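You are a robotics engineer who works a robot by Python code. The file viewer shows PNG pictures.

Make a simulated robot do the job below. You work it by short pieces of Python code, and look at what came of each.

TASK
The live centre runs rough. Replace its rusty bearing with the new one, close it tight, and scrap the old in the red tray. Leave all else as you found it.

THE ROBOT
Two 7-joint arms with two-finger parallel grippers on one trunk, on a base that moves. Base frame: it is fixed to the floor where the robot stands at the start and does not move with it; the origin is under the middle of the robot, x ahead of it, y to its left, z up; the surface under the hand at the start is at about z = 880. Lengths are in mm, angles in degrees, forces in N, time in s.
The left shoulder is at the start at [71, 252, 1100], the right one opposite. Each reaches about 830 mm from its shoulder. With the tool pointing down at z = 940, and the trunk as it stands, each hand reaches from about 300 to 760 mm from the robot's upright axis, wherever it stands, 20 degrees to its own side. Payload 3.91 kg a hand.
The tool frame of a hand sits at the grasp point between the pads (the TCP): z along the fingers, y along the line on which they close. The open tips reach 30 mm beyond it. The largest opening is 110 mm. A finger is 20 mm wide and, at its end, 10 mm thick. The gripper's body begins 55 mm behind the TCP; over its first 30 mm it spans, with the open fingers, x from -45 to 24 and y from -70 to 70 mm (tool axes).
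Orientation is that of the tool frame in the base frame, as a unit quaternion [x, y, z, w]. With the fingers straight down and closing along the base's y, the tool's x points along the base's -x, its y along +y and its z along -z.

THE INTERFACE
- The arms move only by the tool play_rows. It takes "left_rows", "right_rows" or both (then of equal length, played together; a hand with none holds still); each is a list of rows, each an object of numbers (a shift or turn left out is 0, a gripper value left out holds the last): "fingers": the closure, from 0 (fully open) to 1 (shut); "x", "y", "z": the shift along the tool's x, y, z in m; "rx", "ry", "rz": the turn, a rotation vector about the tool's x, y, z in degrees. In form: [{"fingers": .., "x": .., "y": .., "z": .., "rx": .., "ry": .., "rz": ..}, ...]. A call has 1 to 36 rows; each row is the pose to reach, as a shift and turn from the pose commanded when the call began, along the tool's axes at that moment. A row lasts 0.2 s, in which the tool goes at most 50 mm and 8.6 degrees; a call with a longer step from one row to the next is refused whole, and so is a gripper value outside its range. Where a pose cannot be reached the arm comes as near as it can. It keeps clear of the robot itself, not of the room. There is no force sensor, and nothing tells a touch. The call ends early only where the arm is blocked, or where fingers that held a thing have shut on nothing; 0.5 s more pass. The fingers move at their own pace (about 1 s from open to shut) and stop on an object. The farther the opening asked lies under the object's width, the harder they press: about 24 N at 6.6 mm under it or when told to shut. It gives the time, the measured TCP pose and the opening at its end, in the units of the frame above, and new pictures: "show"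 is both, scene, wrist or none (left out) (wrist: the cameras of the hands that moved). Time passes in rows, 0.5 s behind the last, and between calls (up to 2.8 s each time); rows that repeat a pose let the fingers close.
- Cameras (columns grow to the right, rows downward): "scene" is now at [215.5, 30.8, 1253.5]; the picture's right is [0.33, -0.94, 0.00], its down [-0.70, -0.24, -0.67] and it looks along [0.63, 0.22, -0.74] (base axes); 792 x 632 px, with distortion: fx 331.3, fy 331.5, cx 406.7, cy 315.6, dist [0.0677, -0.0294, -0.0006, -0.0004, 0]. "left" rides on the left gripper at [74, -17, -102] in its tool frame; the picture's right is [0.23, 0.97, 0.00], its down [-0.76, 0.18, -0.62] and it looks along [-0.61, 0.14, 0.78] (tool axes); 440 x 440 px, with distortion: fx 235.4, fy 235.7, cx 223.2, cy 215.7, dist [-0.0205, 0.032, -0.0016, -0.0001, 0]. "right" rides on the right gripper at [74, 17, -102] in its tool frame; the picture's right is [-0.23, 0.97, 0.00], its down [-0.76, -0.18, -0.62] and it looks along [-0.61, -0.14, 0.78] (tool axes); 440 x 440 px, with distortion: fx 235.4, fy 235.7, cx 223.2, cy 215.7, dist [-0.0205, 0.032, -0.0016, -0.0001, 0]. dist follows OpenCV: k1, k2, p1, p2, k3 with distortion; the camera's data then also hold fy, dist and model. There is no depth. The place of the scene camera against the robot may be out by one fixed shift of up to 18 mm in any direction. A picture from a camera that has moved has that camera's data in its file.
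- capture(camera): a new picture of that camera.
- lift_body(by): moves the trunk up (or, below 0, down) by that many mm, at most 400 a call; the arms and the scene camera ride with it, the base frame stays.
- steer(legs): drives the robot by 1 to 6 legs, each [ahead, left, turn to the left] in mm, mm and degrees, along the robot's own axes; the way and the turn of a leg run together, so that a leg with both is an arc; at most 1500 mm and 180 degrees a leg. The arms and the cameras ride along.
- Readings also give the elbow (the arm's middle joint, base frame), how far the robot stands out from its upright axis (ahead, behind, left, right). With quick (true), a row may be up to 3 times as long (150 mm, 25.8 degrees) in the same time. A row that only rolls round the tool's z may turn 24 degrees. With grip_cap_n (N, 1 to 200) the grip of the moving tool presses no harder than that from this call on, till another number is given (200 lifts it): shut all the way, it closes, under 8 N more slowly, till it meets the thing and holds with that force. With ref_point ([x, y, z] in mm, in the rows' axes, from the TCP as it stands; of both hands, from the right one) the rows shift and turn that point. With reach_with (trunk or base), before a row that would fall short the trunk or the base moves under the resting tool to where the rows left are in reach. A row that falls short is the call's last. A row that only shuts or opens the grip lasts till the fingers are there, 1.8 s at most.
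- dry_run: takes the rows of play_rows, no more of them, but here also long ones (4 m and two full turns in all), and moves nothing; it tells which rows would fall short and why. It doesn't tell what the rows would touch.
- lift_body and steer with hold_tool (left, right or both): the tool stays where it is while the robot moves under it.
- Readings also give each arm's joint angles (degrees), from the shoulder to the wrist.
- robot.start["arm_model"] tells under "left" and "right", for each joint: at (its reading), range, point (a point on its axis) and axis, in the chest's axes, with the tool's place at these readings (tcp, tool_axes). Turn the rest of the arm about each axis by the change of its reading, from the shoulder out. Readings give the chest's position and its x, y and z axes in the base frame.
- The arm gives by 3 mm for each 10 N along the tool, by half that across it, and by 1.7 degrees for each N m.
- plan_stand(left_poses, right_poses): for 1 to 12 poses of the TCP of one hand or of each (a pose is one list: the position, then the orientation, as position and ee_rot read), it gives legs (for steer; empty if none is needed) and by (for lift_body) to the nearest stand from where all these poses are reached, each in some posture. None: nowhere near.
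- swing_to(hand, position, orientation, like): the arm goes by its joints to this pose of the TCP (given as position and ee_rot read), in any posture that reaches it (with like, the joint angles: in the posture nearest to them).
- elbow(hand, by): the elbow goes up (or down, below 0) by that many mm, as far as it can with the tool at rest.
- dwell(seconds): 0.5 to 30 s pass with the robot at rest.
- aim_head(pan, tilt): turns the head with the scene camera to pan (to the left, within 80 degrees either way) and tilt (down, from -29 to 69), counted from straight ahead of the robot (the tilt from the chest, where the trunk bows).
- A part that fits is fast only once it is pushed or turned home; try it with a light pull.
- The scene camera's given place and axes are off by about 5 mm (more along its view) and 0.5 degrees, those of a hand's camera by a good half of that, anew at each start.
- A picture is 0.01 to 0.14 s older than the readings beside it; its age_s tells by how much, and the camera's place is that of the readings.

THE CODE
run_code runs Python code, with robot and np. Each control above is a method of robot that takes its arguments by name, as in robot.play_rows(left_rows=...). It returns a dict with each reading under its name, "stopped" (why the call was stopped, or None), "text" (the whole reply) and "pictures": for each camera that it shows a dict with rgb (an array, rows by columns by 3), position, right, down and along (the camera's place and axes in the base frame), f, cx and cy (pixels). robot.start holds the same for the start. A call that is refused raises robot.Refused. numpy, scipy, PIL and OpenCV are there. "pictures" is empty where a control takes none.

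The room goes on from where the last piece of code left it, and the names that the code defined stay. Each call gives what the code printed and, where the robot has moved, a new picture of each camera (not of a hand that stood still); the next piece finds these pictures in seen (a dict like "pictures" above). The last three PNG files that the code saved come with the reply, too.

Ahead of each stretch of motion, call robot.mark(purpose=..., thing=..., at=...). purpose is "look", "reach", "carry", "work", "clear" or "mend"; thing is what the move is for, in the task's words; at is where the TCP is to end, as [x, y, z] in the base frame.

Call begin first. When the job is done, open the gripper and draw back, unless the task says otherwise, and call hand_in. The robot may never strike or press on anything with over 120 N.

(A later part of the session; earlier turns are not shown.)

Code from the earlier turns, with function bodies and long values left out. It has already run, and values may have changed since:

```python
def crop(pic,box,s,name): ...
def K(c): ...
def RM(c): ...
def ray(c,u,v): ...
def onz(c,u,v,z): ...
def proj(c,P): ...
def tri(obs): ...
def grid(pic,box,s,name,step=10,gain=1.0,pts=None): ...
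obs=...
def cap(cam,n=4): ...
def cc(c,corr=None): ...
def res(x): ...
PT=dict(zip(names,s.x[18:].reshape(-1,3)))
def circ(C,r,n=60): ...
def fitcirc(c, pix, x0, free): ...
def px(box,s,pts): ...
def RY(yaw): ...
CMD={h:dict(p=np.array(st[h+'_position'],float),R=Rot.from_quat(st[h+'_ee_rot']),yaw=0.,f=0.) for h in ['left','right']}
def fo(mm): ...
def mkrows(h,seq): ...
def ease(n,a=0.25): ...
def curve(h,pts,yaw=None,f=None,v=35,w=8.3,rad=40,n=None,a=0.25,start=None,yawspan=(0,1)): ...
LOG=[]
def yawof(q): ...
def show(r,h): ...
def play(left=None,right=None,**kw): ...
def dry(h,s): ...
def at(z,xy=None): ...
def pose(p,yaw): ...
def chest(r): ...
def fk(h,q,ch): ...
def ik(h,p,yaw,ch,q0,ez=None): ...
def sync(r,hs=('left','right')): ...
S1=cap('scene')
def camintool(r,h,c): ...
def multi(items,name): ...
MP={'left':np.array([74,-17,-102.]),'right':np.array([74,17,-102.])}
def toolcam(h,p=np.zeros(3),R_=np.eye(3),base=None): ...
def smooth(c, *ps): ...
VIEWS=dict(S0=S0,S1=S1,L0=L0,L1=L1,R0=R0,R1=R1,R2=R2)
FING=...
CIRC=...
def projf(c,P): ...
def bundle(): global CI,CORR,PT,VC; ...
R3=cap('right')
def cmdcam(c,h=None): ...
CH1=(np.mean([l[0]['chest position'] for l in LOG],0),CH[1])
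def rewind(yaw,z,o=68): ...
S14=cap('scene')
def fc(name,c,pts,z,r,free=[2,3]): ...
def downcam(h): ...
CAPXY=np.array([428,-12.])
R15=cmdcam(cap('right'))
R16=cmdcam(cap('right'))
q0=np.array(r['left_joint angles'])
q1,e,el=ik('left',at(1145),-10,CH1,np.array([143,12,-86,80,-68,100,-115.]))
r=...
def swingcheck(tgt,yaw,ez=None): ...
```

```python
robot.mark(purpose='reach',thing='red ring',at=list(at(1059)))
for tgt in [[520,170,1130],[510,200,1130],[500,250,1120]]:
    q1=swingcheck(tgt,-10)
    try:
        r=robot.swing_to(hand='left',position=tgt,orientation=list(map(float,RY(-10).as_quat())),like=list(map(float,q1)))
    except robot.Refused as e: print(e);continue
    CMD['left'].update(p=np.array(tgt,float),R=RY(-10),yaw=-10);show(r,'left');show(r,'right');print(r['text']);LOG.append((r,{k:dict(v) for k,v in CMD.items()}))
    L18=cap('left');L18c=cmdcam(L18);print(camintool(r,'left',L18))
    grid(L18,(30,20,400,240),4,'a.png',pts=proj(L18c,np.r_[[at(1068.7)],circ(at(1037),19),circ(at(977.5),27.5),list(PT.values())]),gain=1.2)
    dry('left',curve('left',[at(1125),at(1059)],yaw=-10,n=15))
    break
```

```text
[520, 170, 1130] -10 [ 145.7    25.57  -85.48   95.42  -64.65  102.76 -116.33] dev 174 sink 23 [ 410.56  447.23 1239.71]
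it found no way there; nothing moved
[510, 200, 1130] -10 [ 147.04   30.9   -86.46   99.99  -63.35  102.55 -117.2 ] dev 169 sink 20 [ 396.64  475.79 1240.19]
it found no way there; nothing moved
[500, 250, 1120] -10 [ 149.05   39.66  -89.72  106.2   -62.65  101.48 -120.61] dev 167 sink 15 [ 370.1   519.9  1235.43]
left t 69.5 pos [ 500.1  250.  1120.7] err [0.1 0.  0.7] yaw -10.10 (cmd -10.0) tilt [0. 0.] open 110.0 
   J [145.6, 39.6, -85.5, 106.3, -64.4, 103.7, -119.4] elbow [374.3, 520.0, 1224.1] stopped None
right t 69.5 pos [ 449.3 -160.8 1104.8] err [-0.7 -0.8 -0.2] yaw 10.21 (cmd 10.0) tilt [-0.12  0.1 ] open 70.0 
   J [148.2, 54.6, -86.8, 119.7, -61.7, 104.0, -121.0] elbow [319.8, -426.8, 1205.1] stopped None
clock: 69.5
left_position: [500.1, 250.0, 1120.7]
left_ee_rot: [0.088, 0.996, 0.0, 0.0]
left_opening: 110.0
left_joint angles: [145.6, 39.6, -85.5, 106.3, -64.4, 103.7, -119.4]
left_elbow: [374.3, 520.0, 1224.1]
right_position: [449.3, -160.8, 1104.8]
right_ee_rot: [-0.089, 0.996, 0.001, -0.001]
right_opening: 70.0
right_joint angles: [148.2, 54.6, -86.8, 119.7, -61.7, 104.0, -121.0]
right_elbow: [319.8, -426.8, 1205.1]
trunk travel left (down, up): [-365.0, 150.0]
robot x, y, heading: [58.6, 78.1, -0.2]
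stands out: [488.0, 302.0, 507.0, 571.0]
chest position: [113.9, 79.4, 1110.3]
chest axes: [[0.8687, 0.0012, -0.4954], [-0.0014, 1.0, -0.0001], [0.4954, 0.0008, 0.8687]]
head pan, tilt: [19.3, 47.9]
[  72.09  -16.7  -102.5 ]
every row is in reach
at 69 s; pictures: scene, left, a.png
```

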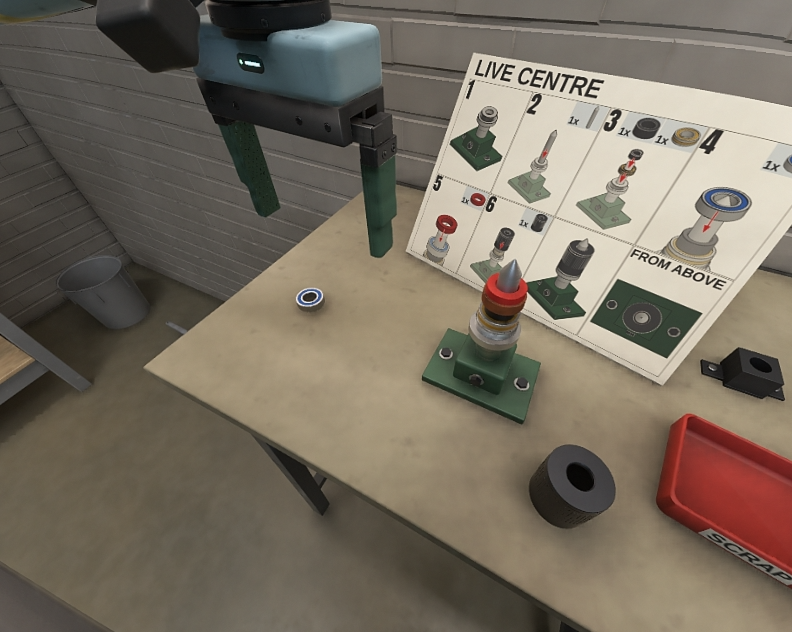

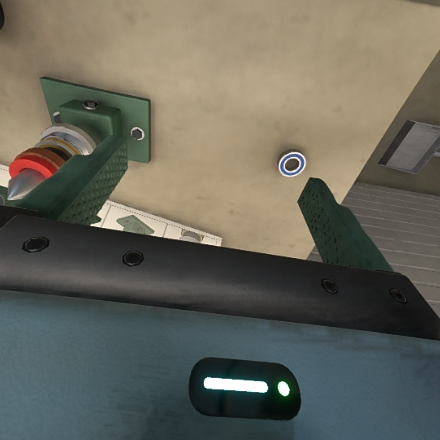

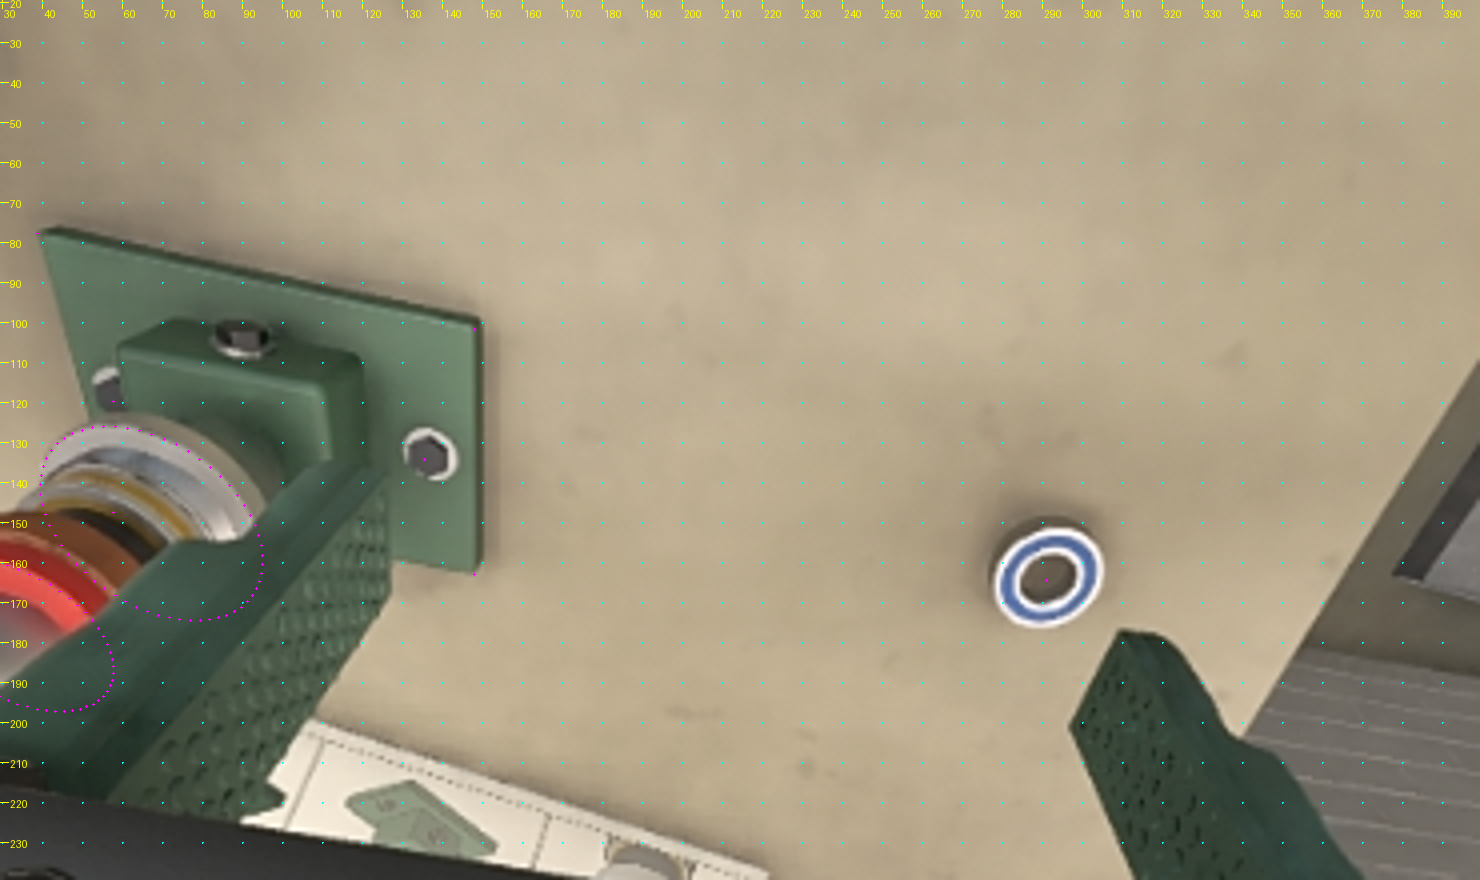

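```python
smooth(L18,r['left_position'],CMD['left']['p'])
r=play(left=curve('left',[at(1122),at(1074)],f=fo(56),v=30,rad=18))
L19=cap('left');L19c=cmdcam(L19);S19=cap('scene');print(camintool(r,'left',L19));smooth(L19,r['left_position'],CMD['left']['p'])
grid(L19,(140,40,300,230),7,'a.png',pts=proj(L19c,np.r_[[at(1068.7)],circ(at(1037),19),circ(at(977.5),27.5),list(PT.values())]),gain=1.2)
grid(L18,(0,65,160,210),8,'b.png',gain=1.2)
```

```text
left t 71.9 pos [ 543.5   85.8 1073.9] err [-0.25 -0.29 -0.1 ] yaw -10.10 (cmd -10.0) tilt [0. 0.] open 56.1 
   J [141.4, 12.5, -90.0, 86.5, -69.2, 95.6, -114.9] elbow [438.2, 374.6, 1220.0] stopped None
[  73.02  -17.17 -104.1 ]
at 72 s; pictures: scene, left, a.png, b.png
```

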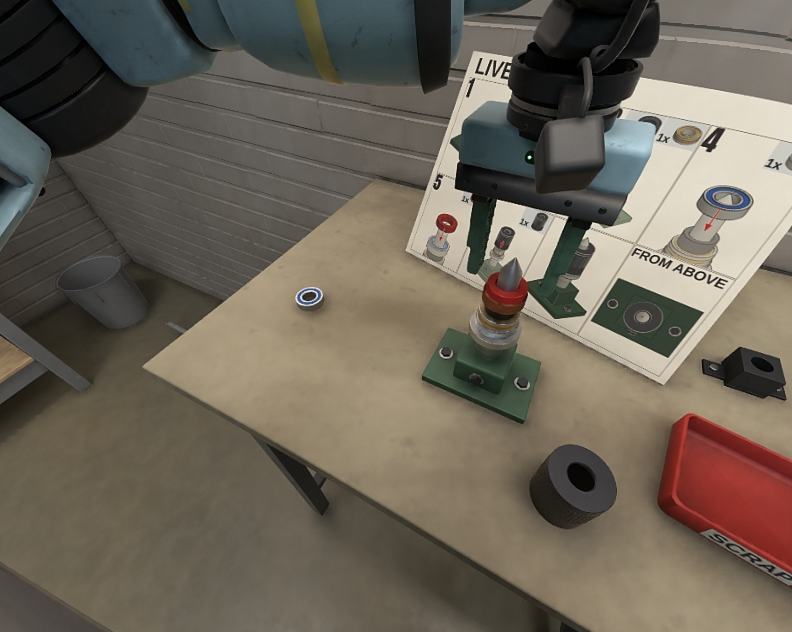

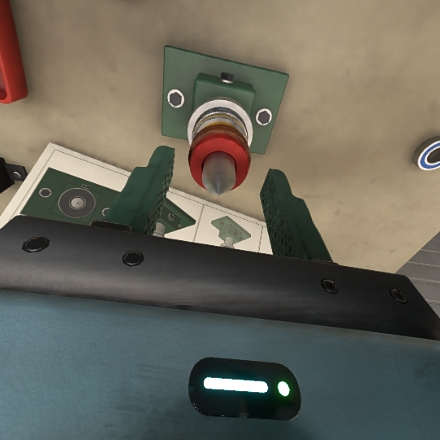

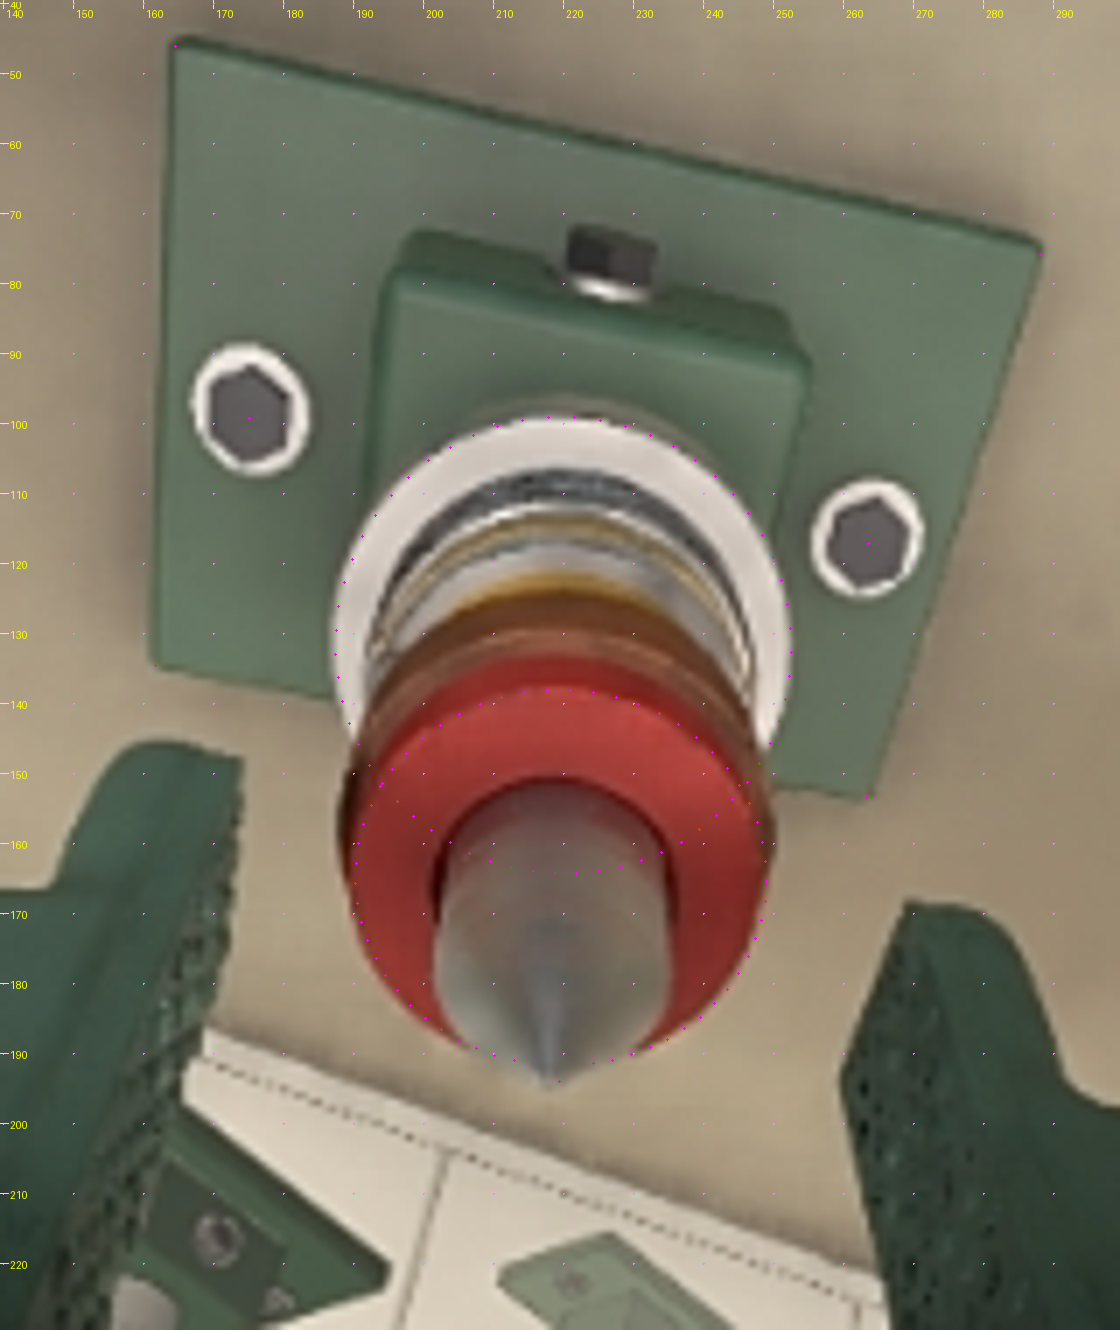

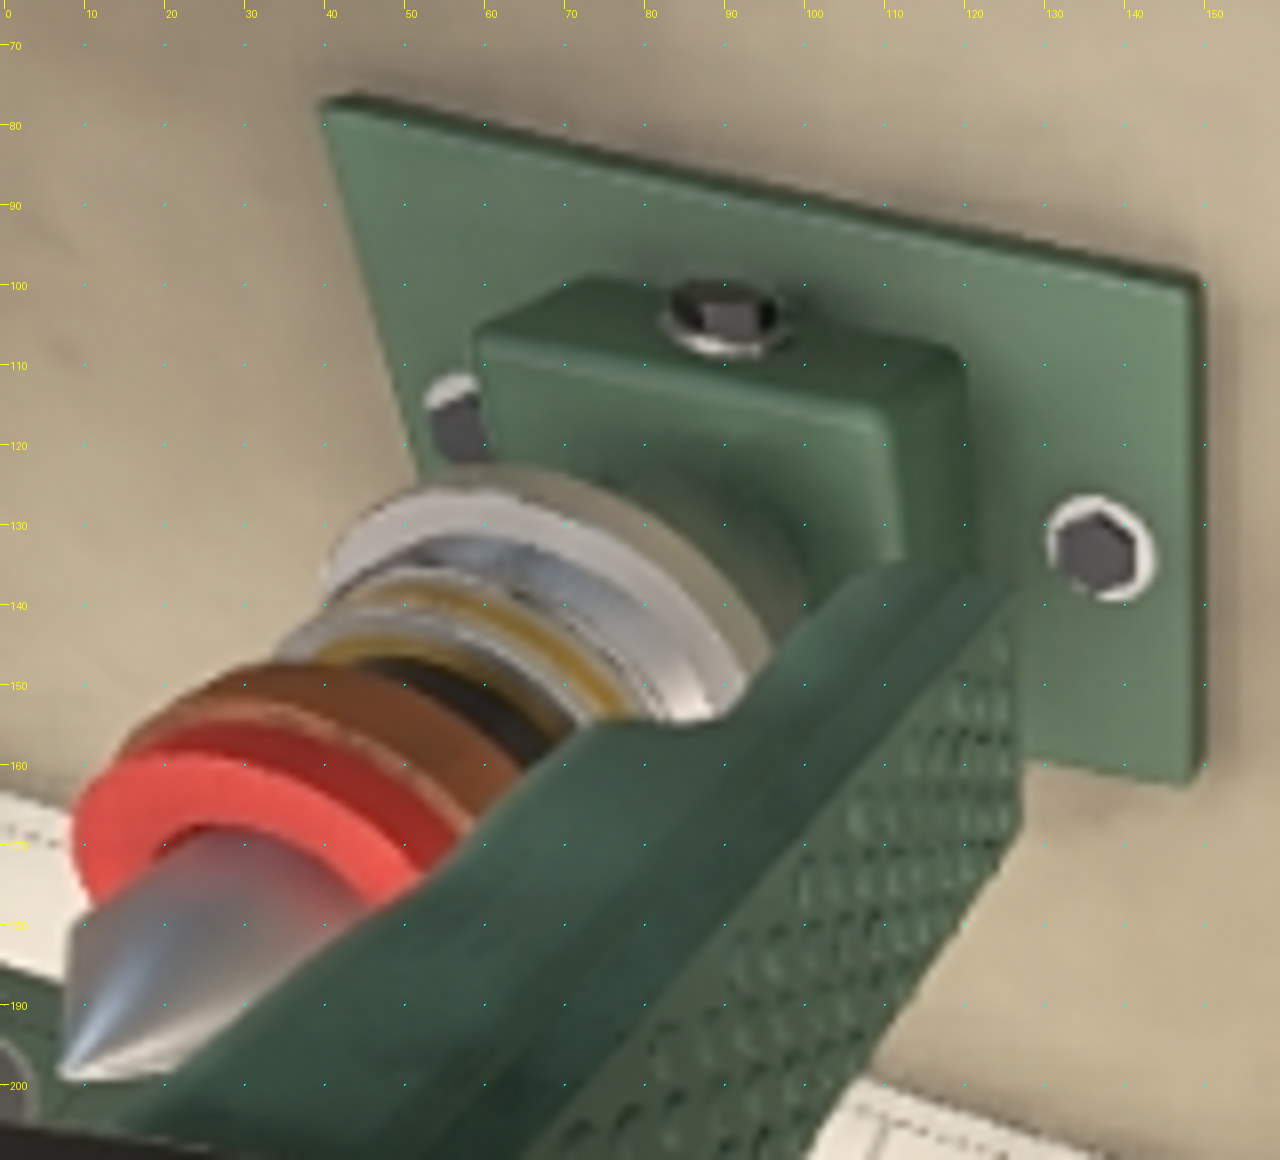

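```python
VIEWS.update(L18=L18,L19=L19,S14=S14)
for k,c in VIEWS.items(): c['id']=k
a=lambda X,Y:px((140,40),7,[(X,Y)])[0]; b_=lambda X,Y:px((0,65),8,[(X,Y)])[0]
obs['plateFL']+=[(L19,*a(1043,250)),(L18,*b_(1188,288))]
obs['plateFR']+=[(L19,*a(174,43)),(L18,*b_(318,104))]
obs['plateBL']+=[(L19,*a(870,802)),(L18,*b_(1188,786))]
obs['plateBR']+=[(L19,*a(155,668)),(S14,540.7,362.2)]
obs['boltL']+=[(L19,*a(866,543)),(L18,*b_(1094,551))]
obs['boltR']+=[(L19,*a(249,414))]
obs['tip']+=[(L19,*a(549,1088)),(L18,*b_(62,1077))]
obs['bear']+=[(L18,291.7,163.7),(S14,308.8,296)]
FING+=[('left',56.1,-1,1,*a(245,758)),('left',56.1,1,1,*a(906,900)),('left',56.1,1,-1,*a(838,1078))]
A19=lambda pts:[(L19,*a(*q)) for q in pts];A18=lambda pts:[(L18,*b_(*q)) for q in pts];A14=lambda pts:[(S1,u,v) for u,v in px((450,230),9,pts)]
CIRC['ringtop']=[(1037,19),A19([(555,686),(430,728),(690,740),(349,890),(385,980),(440,1033),(680,1025),(745,950),(768,870)])+A18([(72,830),(100,780),(200,752),(300,775),(380,828),(88,895)])+A14([(440,382),(380,402),(400,577),(480,610),(560,616),(650,590),(702,520),(690,470),(650,432)])]
CIRC['oldtop']=[(1027,21),A19([(560,628),(450,657),(670,665),(338,830),(776,835)])+A18([(240,700),(330,720),(410,765),(160,720)])]
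CIRC['oldbot']=[(1015,21),A19([(560,589),(460,612),(660,620),(400,665),(715,675)])+A18([(290,661),(380,675),(460,715),(515,765)])+A14([(288,620),(310,690),(370,740),(440,765),(510,772),(600,752),(655,705)])]
CIRC['flange']=[(977,27),A19([(560,416),(425,458),(332,640),(700,468),(792,650)])+A18([(455,488),(370,510),(328,575),(600,535),(700,620)])+A14([(178,850),(220,940),(330,1010),(450,1035),(570,1005),(640,910)])]
bundle()
print(L19['position']-CMD['left']['p']-CMD['left']['R'].apply(MP['left']))
```

```text
cost 48.406683305896976 223
{'scene': array([14.72, -9.51,  6.39, -0.17,  0.19,  0.45]), 'left': array([ 1.66,  4.11,  3.63, -0.05, -0.01,  0.4 ]), 'right': array([-2.73,  0.45, -0.12, -0.12,  0.25,  0.16])} {'captop': array([1043.09,   27.3 ]), 'ringtop': array([1037.34,   18.95]), 'oldtop': array([1028.56,   20.94]), 'oldbot': array([1015.64,   20.29]), 'flange': array([978.76,  27.44])} [ 9.58  1.11 30.05]
plateFL [508.96 155.46 892.09] [0.55 0.52 1.28]
plateFR [490.53  28.6  892.22] [0.52 0.51 1.28]
plateBL [596.2  142.88 892.13] [0.77 0.6  1.29]
plateBR [577.9   15.87 892.16] [0.65 0.6  1.29]
boltL [549.5  134.76 899.92] [0.67 0.55 1.36]
boltR [535.77  36.46 899.92] [0.6  0.52 1.36]
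tip [ 543.68   85.53 1069.66] [0.43 0.41 0.98]
bear [587.35 361.26 893.04] [1.08 0.98 1.75]
sheetBR [ 599.62 -127.91  882.13] [2.01 1.07 2.3 ]
hole [ 640.92 -220.69  914.4 ] [2.33 1.64 2.72]
tabFL [412.67 505.8  881.56] [1.25 2.12 2.23]
blk1 [ 665.64 -205.45  911.81] [3.25 1.77 3.18]
blk2 [ 659.09 -243.95  913.13] [3.44 2.2  3.38]
scr1 [ 645.71 -188.77  885.78] [3.22 1.76 3.5 ]
scr2 [ 634.03 -251.56  887.93] [3.21 2.27 3.54]
{'S0': array([-0.2 , -0.27, -0.05,  0.02,  0.01,  0.03]), 'S1': array([ 0.28,  0.2 , -0.3 , -0.01,  0.  ,  0.02]), 'L0': array([-0.08,  0.15, -0.05, -0.02, -0.01, -0.02]), 'L1': array([-0.16, -0.16, -0.11,  0.03, -0.03, -0.  ]), 'R0': array([ 0.01,  0.05, -0.15,  0.01,  0.02,  0.01]), 'R1': array([ 0.04,  0.29,  0.28, -0.08,  0.  ,  0.03]), 'R2': array([-0.  , -0.02, -0.54,  0.03,  0.  , -0.02]), 'L18': array([ 0.23, -0.21,  0.02, -0.  ,  0.  ,  0.06]), 'L19': array([ 0.47, -0.39,  0.23,  0.03,  0.05,  0.02]), 'S14': array([-0.03,  0.03,  0.4 , -0.01,  0.  , -0.03])}
[-0.    0.01  0.54]
at 72 s; pictures: none, as the robot has not moved
```

```python
AX=PT['tip'][:2].copy();AXL=np.array([543.8,85.5])
r=play(left=curve('left',[at(1059.3,AXL)],v=8)+[(at(1059.3,AXL),-10,None),(at(1059.3,AXL),-10,1.0)])
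L20=cmdcam(cap('left'));S20=cap('scene')
multi([(L20,(160,100,280,230),7,dict(gain=1.2)),(S20,(450,240,560,360),7.5,dict(gain=1.3))],'a.png')
```

```text
left t 73.3 pos [ 543.7   85.9 1058.6] err [-0.1  0.4 -0.7] yaw -10.10 (cmd -10.0) tilt [0. 0.] open 37.1 
   J [140.2, 12.6, -90.6, 87.8, -70.3, 94.5, -114.2] elbow [439.6, 376.1, 1215.2] stopped None
at 73 s; pictures: scene, left, a.png
```

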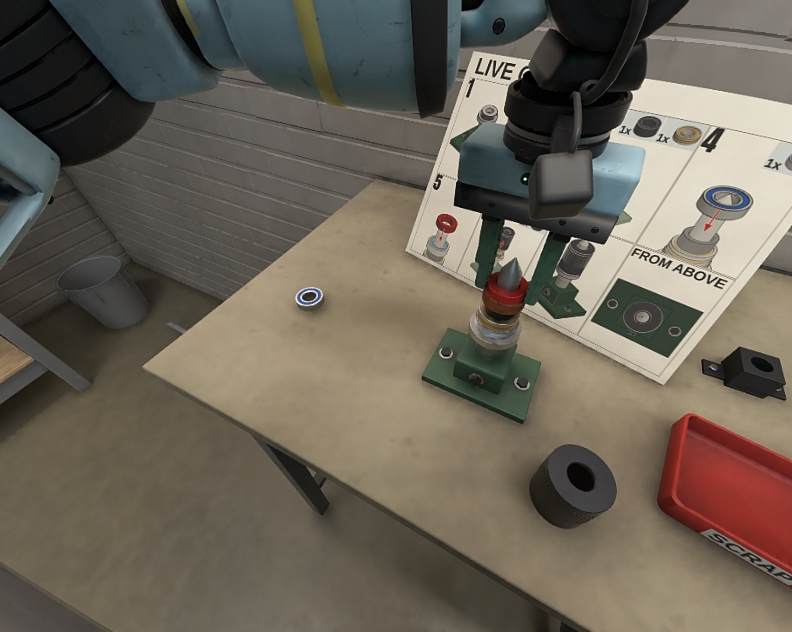

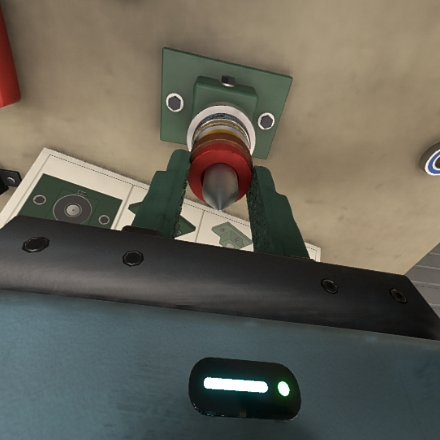

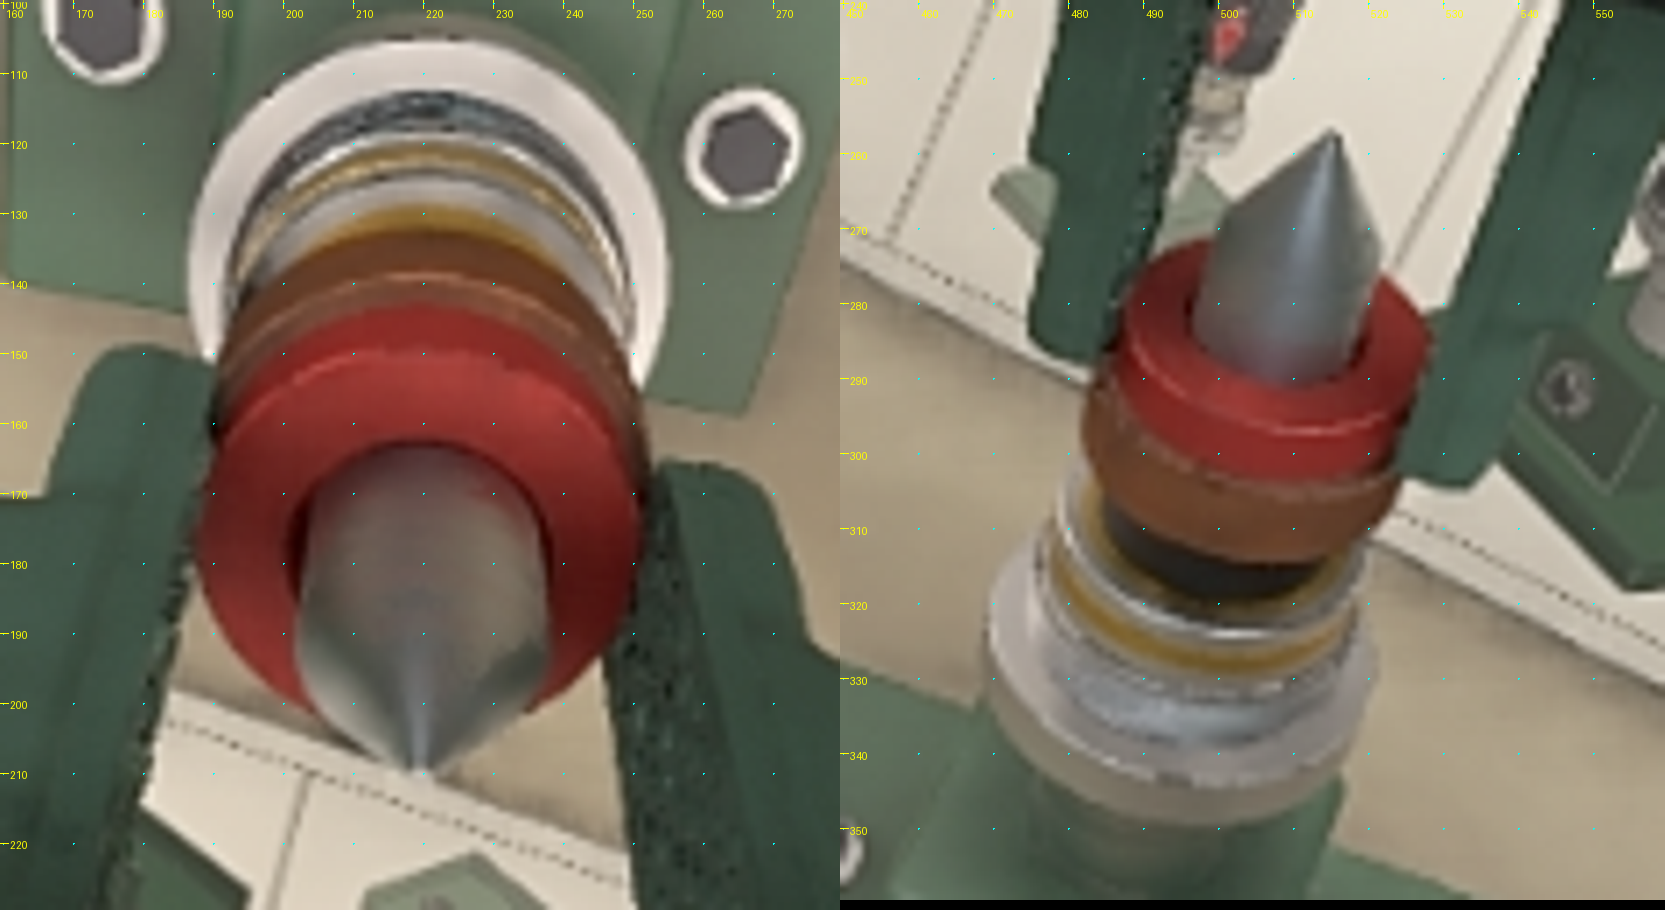

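```python
RINGXY=np.array([520,265.])
robot.mark(purpose='carry',thing='red ring',at=list(at(912,RINGXY)))
r=play(left=curve('left',[at(1115,AXL)],v=10))
L21=cmdcam(cap('left'));S21=cap('scene')
multi([(L21,(160,100,280,230),7,dict(gain=1.2)),(S21,(450,210,570,360),6,dict(gain=1.3))],'a.png')
grid(L19,(400,125,440,185),14,'b.png',pts=proj(VC['L19'],circ(PT['bear'],21)))
```

```text
left t 75.2 pos [ 543.5   85.8 1114. ] err [-0.3  0.3 -1. ] yaw -10.10 (cmd -10.0) tilt [0. 0.] open 37.1 
   J [144.2, 11.2, -87.2, 82.1, -67.1, 100.2, -116.5] elbow [433.5, 365.3, 1237.9] stopped None
at 75 s; pictures: scene, left, a.png, b.png
```

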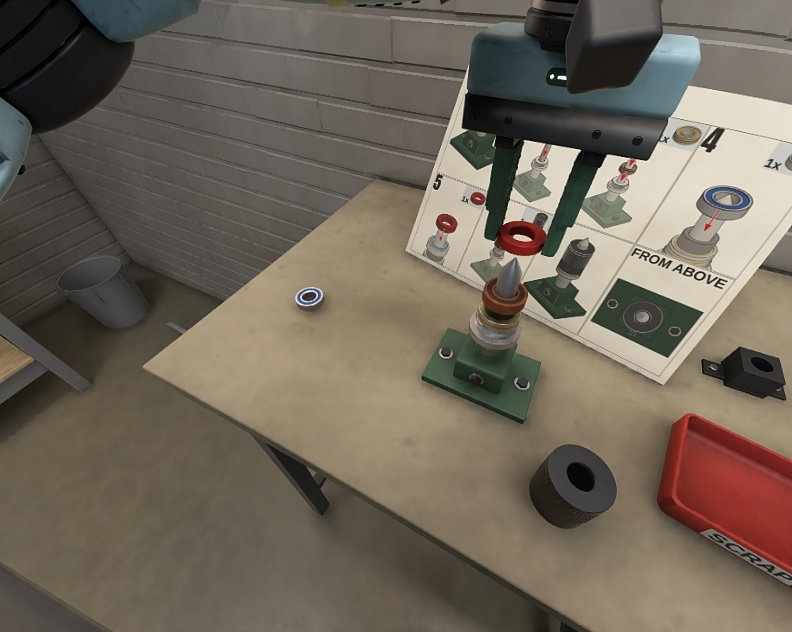

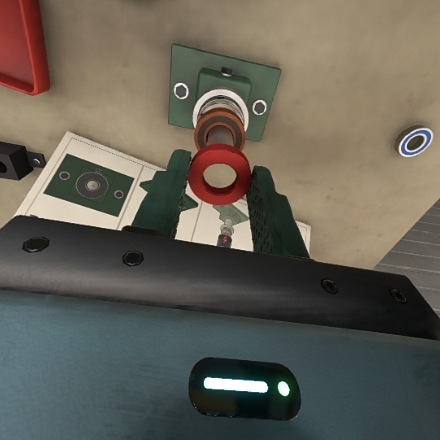

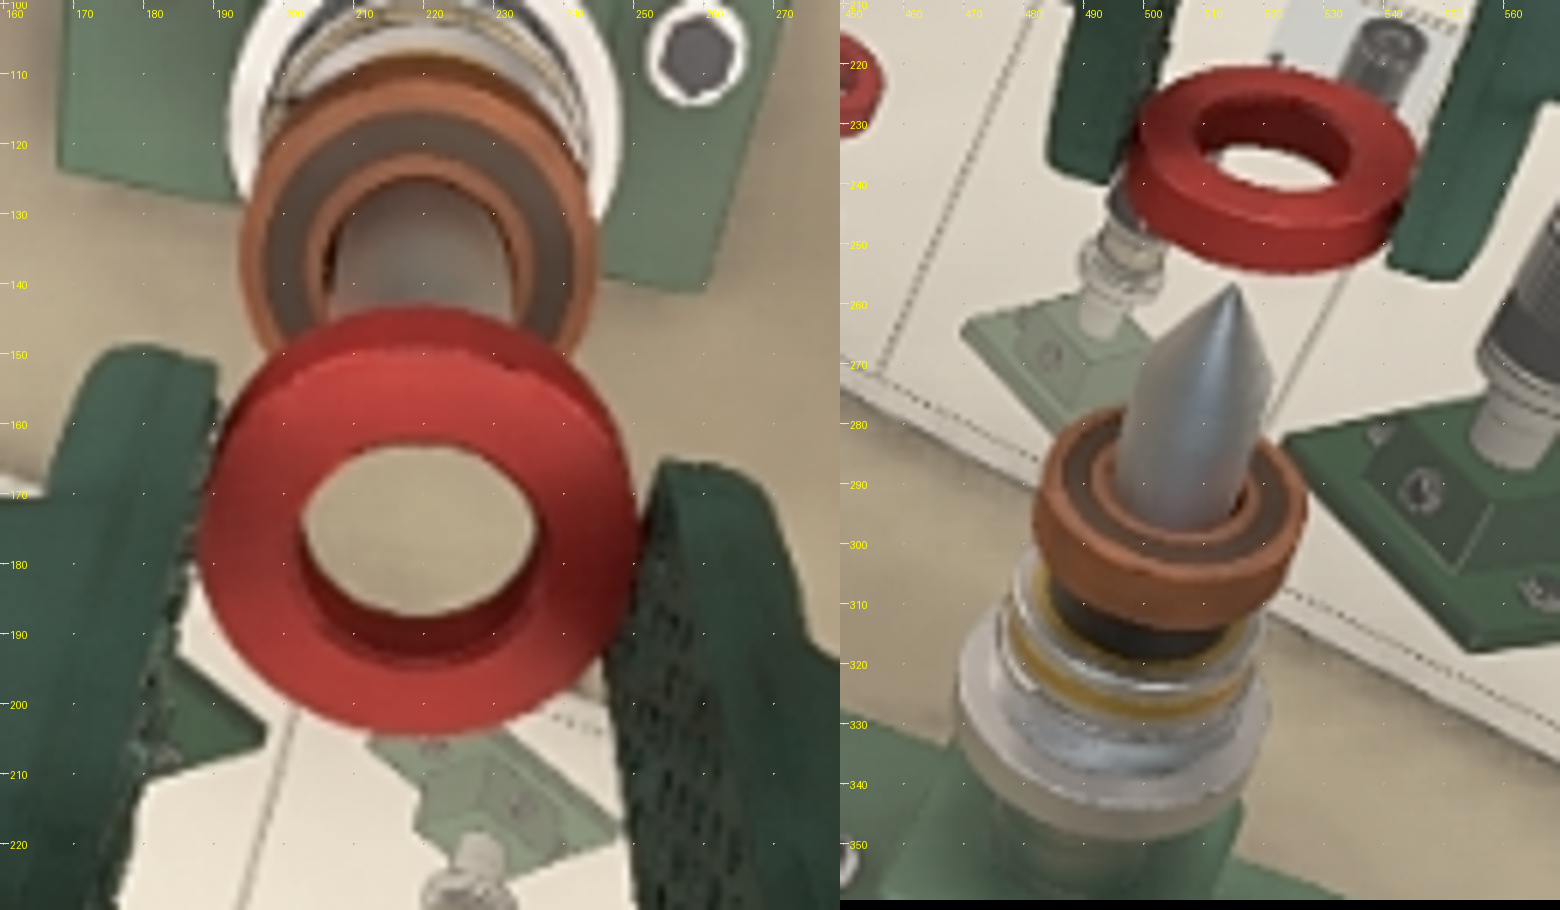

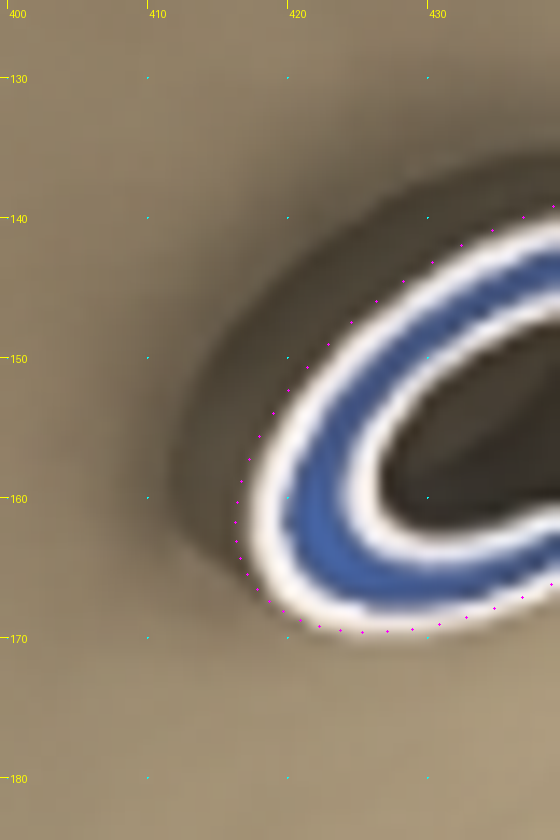

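```python
RINGXY=np.array([505,292.]);AXR=np.array([544.3,86.1])
robot.mark(purpose='carry',thing='red ring',at=list(at(911,RINGXY)))
sl=curve('left',[at(1115,RINGXY),at(921,RINGXY)],v=35,rad=100)+[(at(z,RINGXY),-10,None) for z in (916,913,911)]
sr=curve('right',[at(1122,AXR),at(1066,AXR)],f=fo(60),rad=18,n=len(sl)-2)
sr=[(CMD['right']['p'],10,None)]*2+sr
print([int(np.linalg.norm((a[0]-b[0])[:2])) for a,b in zip(sl,sr)])
d=robot.dry_run(left_rows=mkrows('left',sl),right_rows=mkrows('right',sr))['text'];print(d)
if 'every row' in d:
    r=play(left=sl,right=sr)
    L22=cmdcam(cap('left'));R22=cmdcam(cap('right'));S22=cap('scene')
    multi([(L21,(160,100,280,230),6,dict(gain=1.2)),(L22,(160,100,280,230),6,dict(gain=1.2))],'a.png')
    grid(R22,(150,50,310,230),7,'b.png',pts=proj(R22,np.r_[[at(1070.3,AXR)],circ(at(1029,AXR),21),circ(at(979.4,AXR),27.5)]),gain=1.2)
```

```text
[268, 282, 300, 318, 330, 336, 339, 333, 317, 293, 268, 244, 220, 209, 209, 209, 209]
every row is in reach
left t 79.0 pos [505.1 291.4 910.2] err [ 0.1 -0.6 -0.8] yaw -9.98 (cmd -10.0) tilt [-0.11  0.01] open 37.1 
   J [126.2, 49.8, -97.7, 118.9, -87.7, 85.6, -121.3] elbow [366.1, 568.2, 1124.6] stopped None
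right t 79.0 pos [ 544.4   84.2 1066.4] err [ 0.1 -1.9  0.4] yaw 10.21 (cmd 10.0) tilt [-0.12  0.1 ] open 59.8 
   J [141.2, 10.4, -91.2, 85.0, -69.0, 94.4, -114.8] elbow [437.1, -205.0, 1222.6] stopped None
at 79 s; pictures: scene, right, left, a.png, b.png
```

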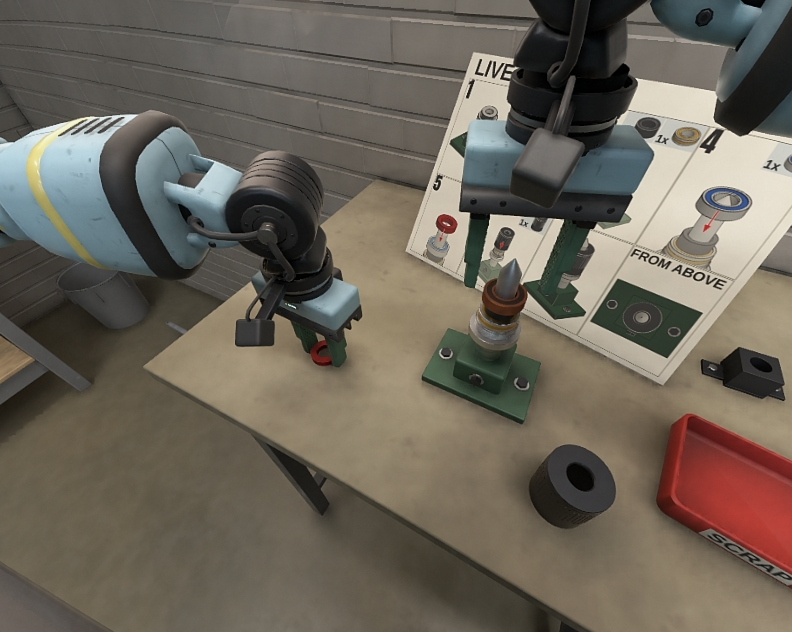

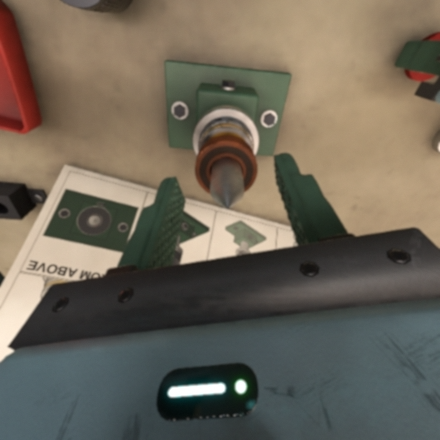

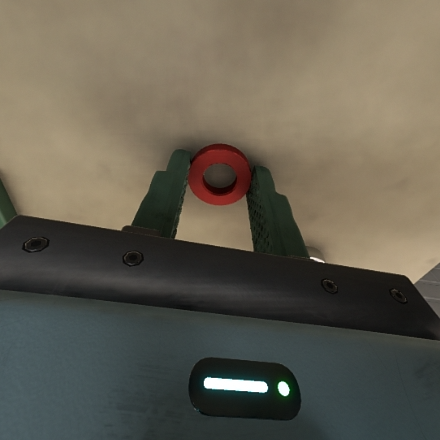

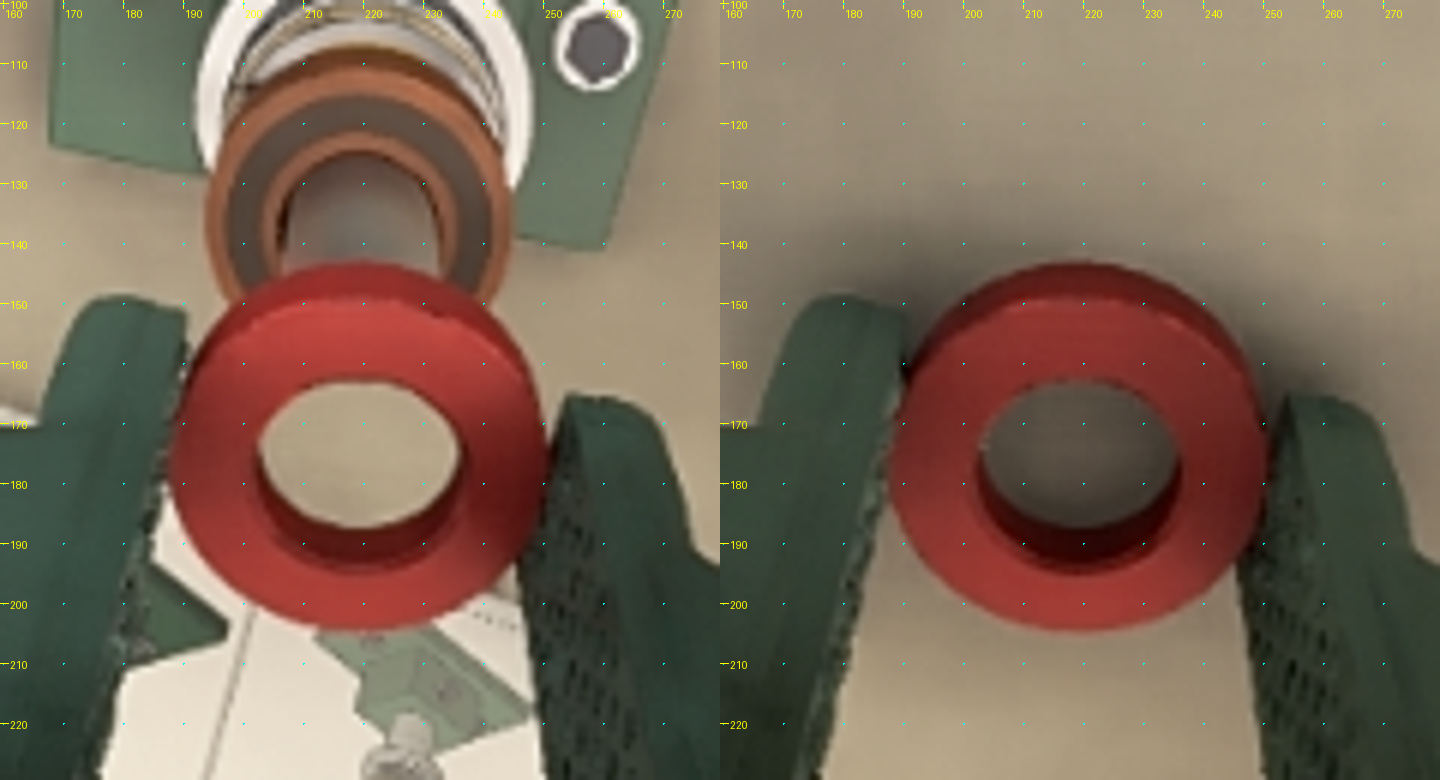

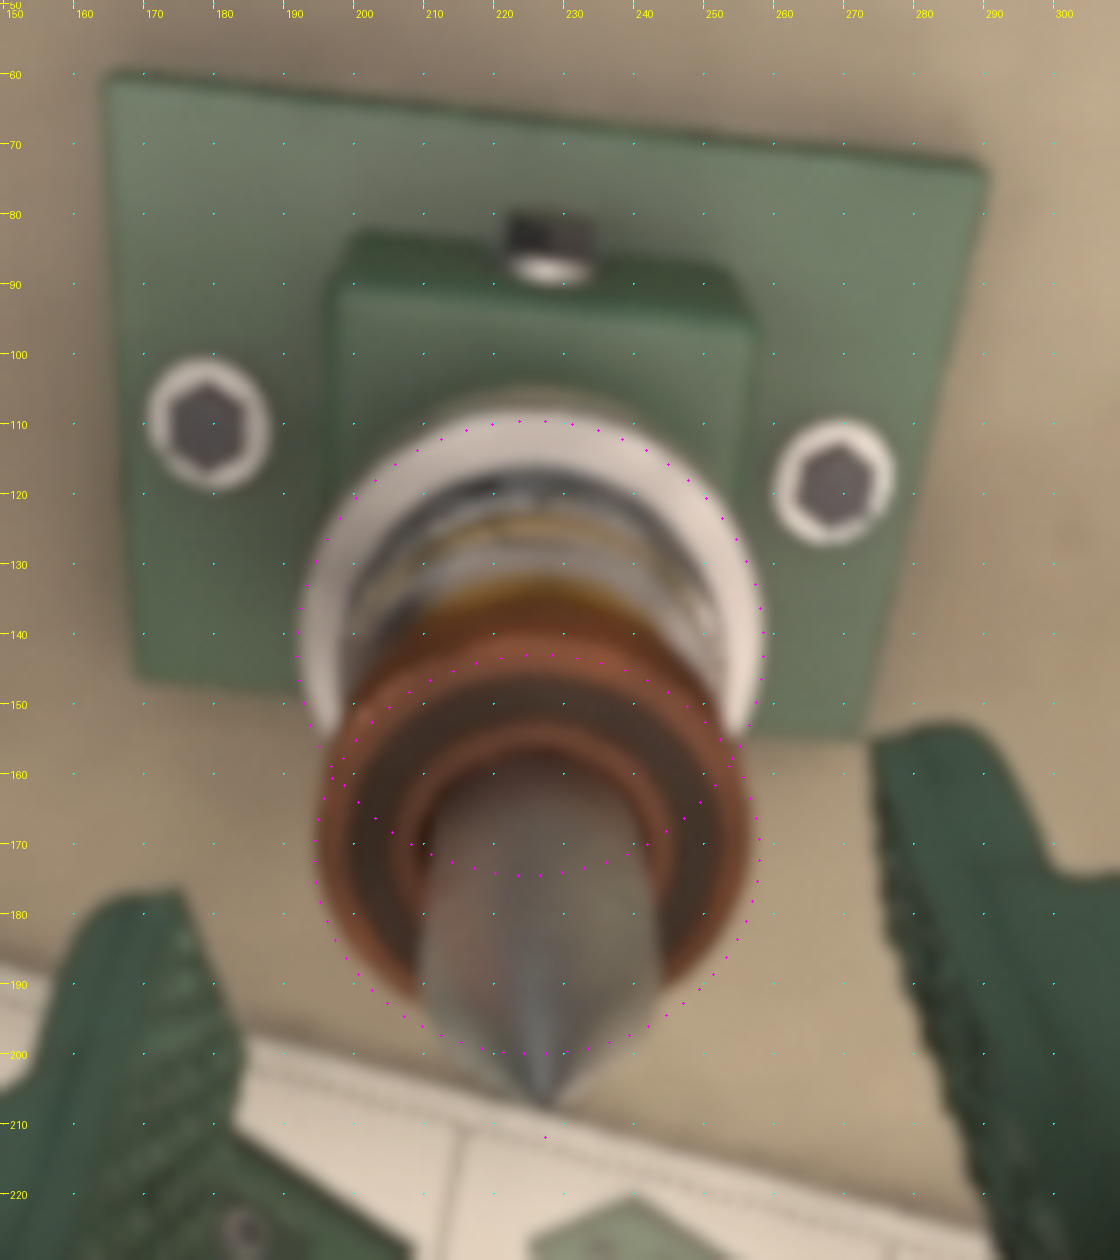

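```python
R22r=cap('right');smooth(R22r,r['right_position'],CMD['right']['p']+[-.5,-.4,-.4])
smooth(R3,LOG[1][0]['right_position'],LOG[1][1]['right']['p']+[-.5,-.4,-.9])
VIEWS.update(R22=R22r,R3=R3)
for k,c in VIEWS.items(): c['id']=k
a=lambda X,Y:px((150,50),7,[(X,Y)])[0]
obs['plateFL']+=[(R22r,*a(992,173))];obs['plateFR']+=[(R22r,*a(104,77))];obs['plateBR']+=[(R22r,*a(135,683))]
obs['boltL']+=[(R22r,*a(835,486))];obs['boltR']+=[(R22r,*a(208,427))];obs['tip']+=[(R22r,*a(543,1112))]
CIRC['flange'][1]+=[(R22r,*a(*q)) for q in [(530,408),(298,640),(766,640),(380,470),(690,478)]]
CIRC['oldtop'][1]+=[(R22r,*a(*q)) for q in [(317,835),(757,835),(380,965),(700,960),(535,634)]]
CIRC['captop'][1]+=[(R3,u,v) for u,v in px((130,100),6,[(926,690),(900,775),(830,865),(760,905),(500,928),(400,895),(320,830),(275,750),(600,427),(740,455)])]
bundle()
for c,l in [(R22r,LOG[-1]),(R3,LOG[1])]:
    print(VC[c['id']]['position']-cc(toolcam('right',l[1]['right']['p'],l[1]['right']['R'].as_matrix()))['position'])
```

```text
cost 58.778661895100534 255
{'scene': array([14.56, -9.39,  6.36, -0.22,  0.22,  0.47]), 'left': array([ 1.63,  4.07,  3.56, -0.05, -0.  ,  0.43]), 'right': array([-2.38,  0.68, -0.38, -0.05,  0.13,  0.14])} {'captop': array([1042.61,   27.25]), 'ringtop': array([1036.85,   18.97]), 'oldtop': array([1027.31,   20.8 ]), 'oldbot': array([1015.11,   20.3 ]), 'flange': array([978.31,  27.49])} [ 9.6   1.18 30.08]
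plateFL [508.92 155.44 891.18] [0.45 0.44 1.15]
plateFR [490.47  28.32 891.3 ] [0.44 0.41 1.14]
plateBL [596.26 142.78 891.22] [0.66 0.53 1.16]
plateBR [578.11  15.47 891.24] [0.53 0.48 1.16]
boltL [549.59 134.55 898.88] [0.54 0.47 1.24]
boltR [535.76  36.22 898.87] [0.51 0.41 1.23]
tip [ 543.56   85.37 1069.2 ] [0.35 0.31 0.92]
bear [587.84 361.67 891.8 ] [0.99 0.94 1.64]
sheetBR [ 599.74 -128.59  881.02] [2.01 0.96 2.26]
hole [ 641.13 -221.66  913.36] [2.29 1.54 2.66]
tabFL [412.84 506.59 880.41] [1.23 2.06 2.17]
blk1 [ 665.89 -206.35  910.75] [3.21 1.67 3.14]
blk2 [ 659.39 -244.99  912.03] [3.39 2.11 3.33]
scr1 [ 645.87 -189.61  884.7 ] [3.21 1.69 3.47]
scr2 [ 634.24 -252.62  886.78] [3.19 2.18 3.51]
{'S0': array([-0.23, -0.25, -0.13,  0.01,  0.01,  0.03]), 'S1': array([ 0.31,  0.22, -0.2 , -0.01, -0.  ,  0.02]), 'L0': array([-0.06,  0.03, -0.06, -0.01, -0.01, -0.02]), 'L1': array([-0.1 , -0.21, -0.12,  0.04, -0.02,  0.  ]), 'R0': array([-0.  ,  0.04, -0.13, -0.  ,  0.02,  0.  ]), 'R1': array([ 0.04,  0.26,  0.4 , -0.09,  0.01,  0.03]), 'R2': array([ 0.09, -0.3 , -0.24,  0.03,  0.01, -0.02]), 'L18': array([ 0.26, -0.46,  0.13, -0.  ,  0.  ,  0.08]), 'L19': array([ 0.37, -0.75,  0.41,  0.02,  0.03,  0.01]), 'S14': array([-0.02, -0.01,  0.41, -0.01,  0.  , -0.04]), 'R22': array([ 0.22,  0.97, -0.22,  0.02, -0.  ,  0.01]), 'R3': array([-0.05,  0.12, -0.42, -0.01, -0.  , -0.  ])}
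[ 0.09 -0.94  0.85]
[-0.48 -0.68 -0.82]
at 79 s; pictures: none, as the robot has not moved
```

```python
AX=PT['tip'][:2].copy();AXR=np.array([543.6,86.2])
robot.mark(purpose='reach',thing='rusty bearing',at=list(at(1044.5,AXR)))
sr=curve('right',[at(1044.5,AXR)],n=4)+[(at(1044.5,AXR),10,None),(at(1044.5,AXR),10,1.0)]
sl=[(at(910.3,RINGXY),-10,None)]*2+[(at(910.3,RINGXY),-10,fo(60))]*4
r=play(left=sl,right=sr)
L23=cmdcam(cap('left'));R23=cmdcam(cap('right'));S23=cap('scene')
multi([(L22,(160,100,280,230),6,dict(gain=1.2)),(L23,(160,100,280,230),6,dict(gain=1.2))],'a.png')
multi([(R23,(170,100,290,250),6,dict(gain=1.2)),(S23,(450,240,560,360),7.5,dict(gain=1.3))],'b.png')
```

```text
left t 80.8 pos [505.  292.1 910.5] err [0.  0.1 0.2] yaw -9.98 (cmd -10.0) tilt [0. 0.] open 60.0 
   J [126.2, 50.1, -97.7, 119.1, -87.7, 85.6, -121.4] elbow [366.5, 567.0, 1121.5] stopped None
right t 80.8 pos [ 542.6   85.8 1044. ] err [-1.  -0.4 -0.5] yaw 10.21 (cmd 10.0) tilt [-0.01  0.11] open 40.3 
   J [140.3, 10.8, -93.3, 87.3, -69.9, 91.5, -114.0] elbow [442.7, -208.0, 1214.4] stopped None
at 81 s; pictures: scene, right, left, a.png, b.png
```

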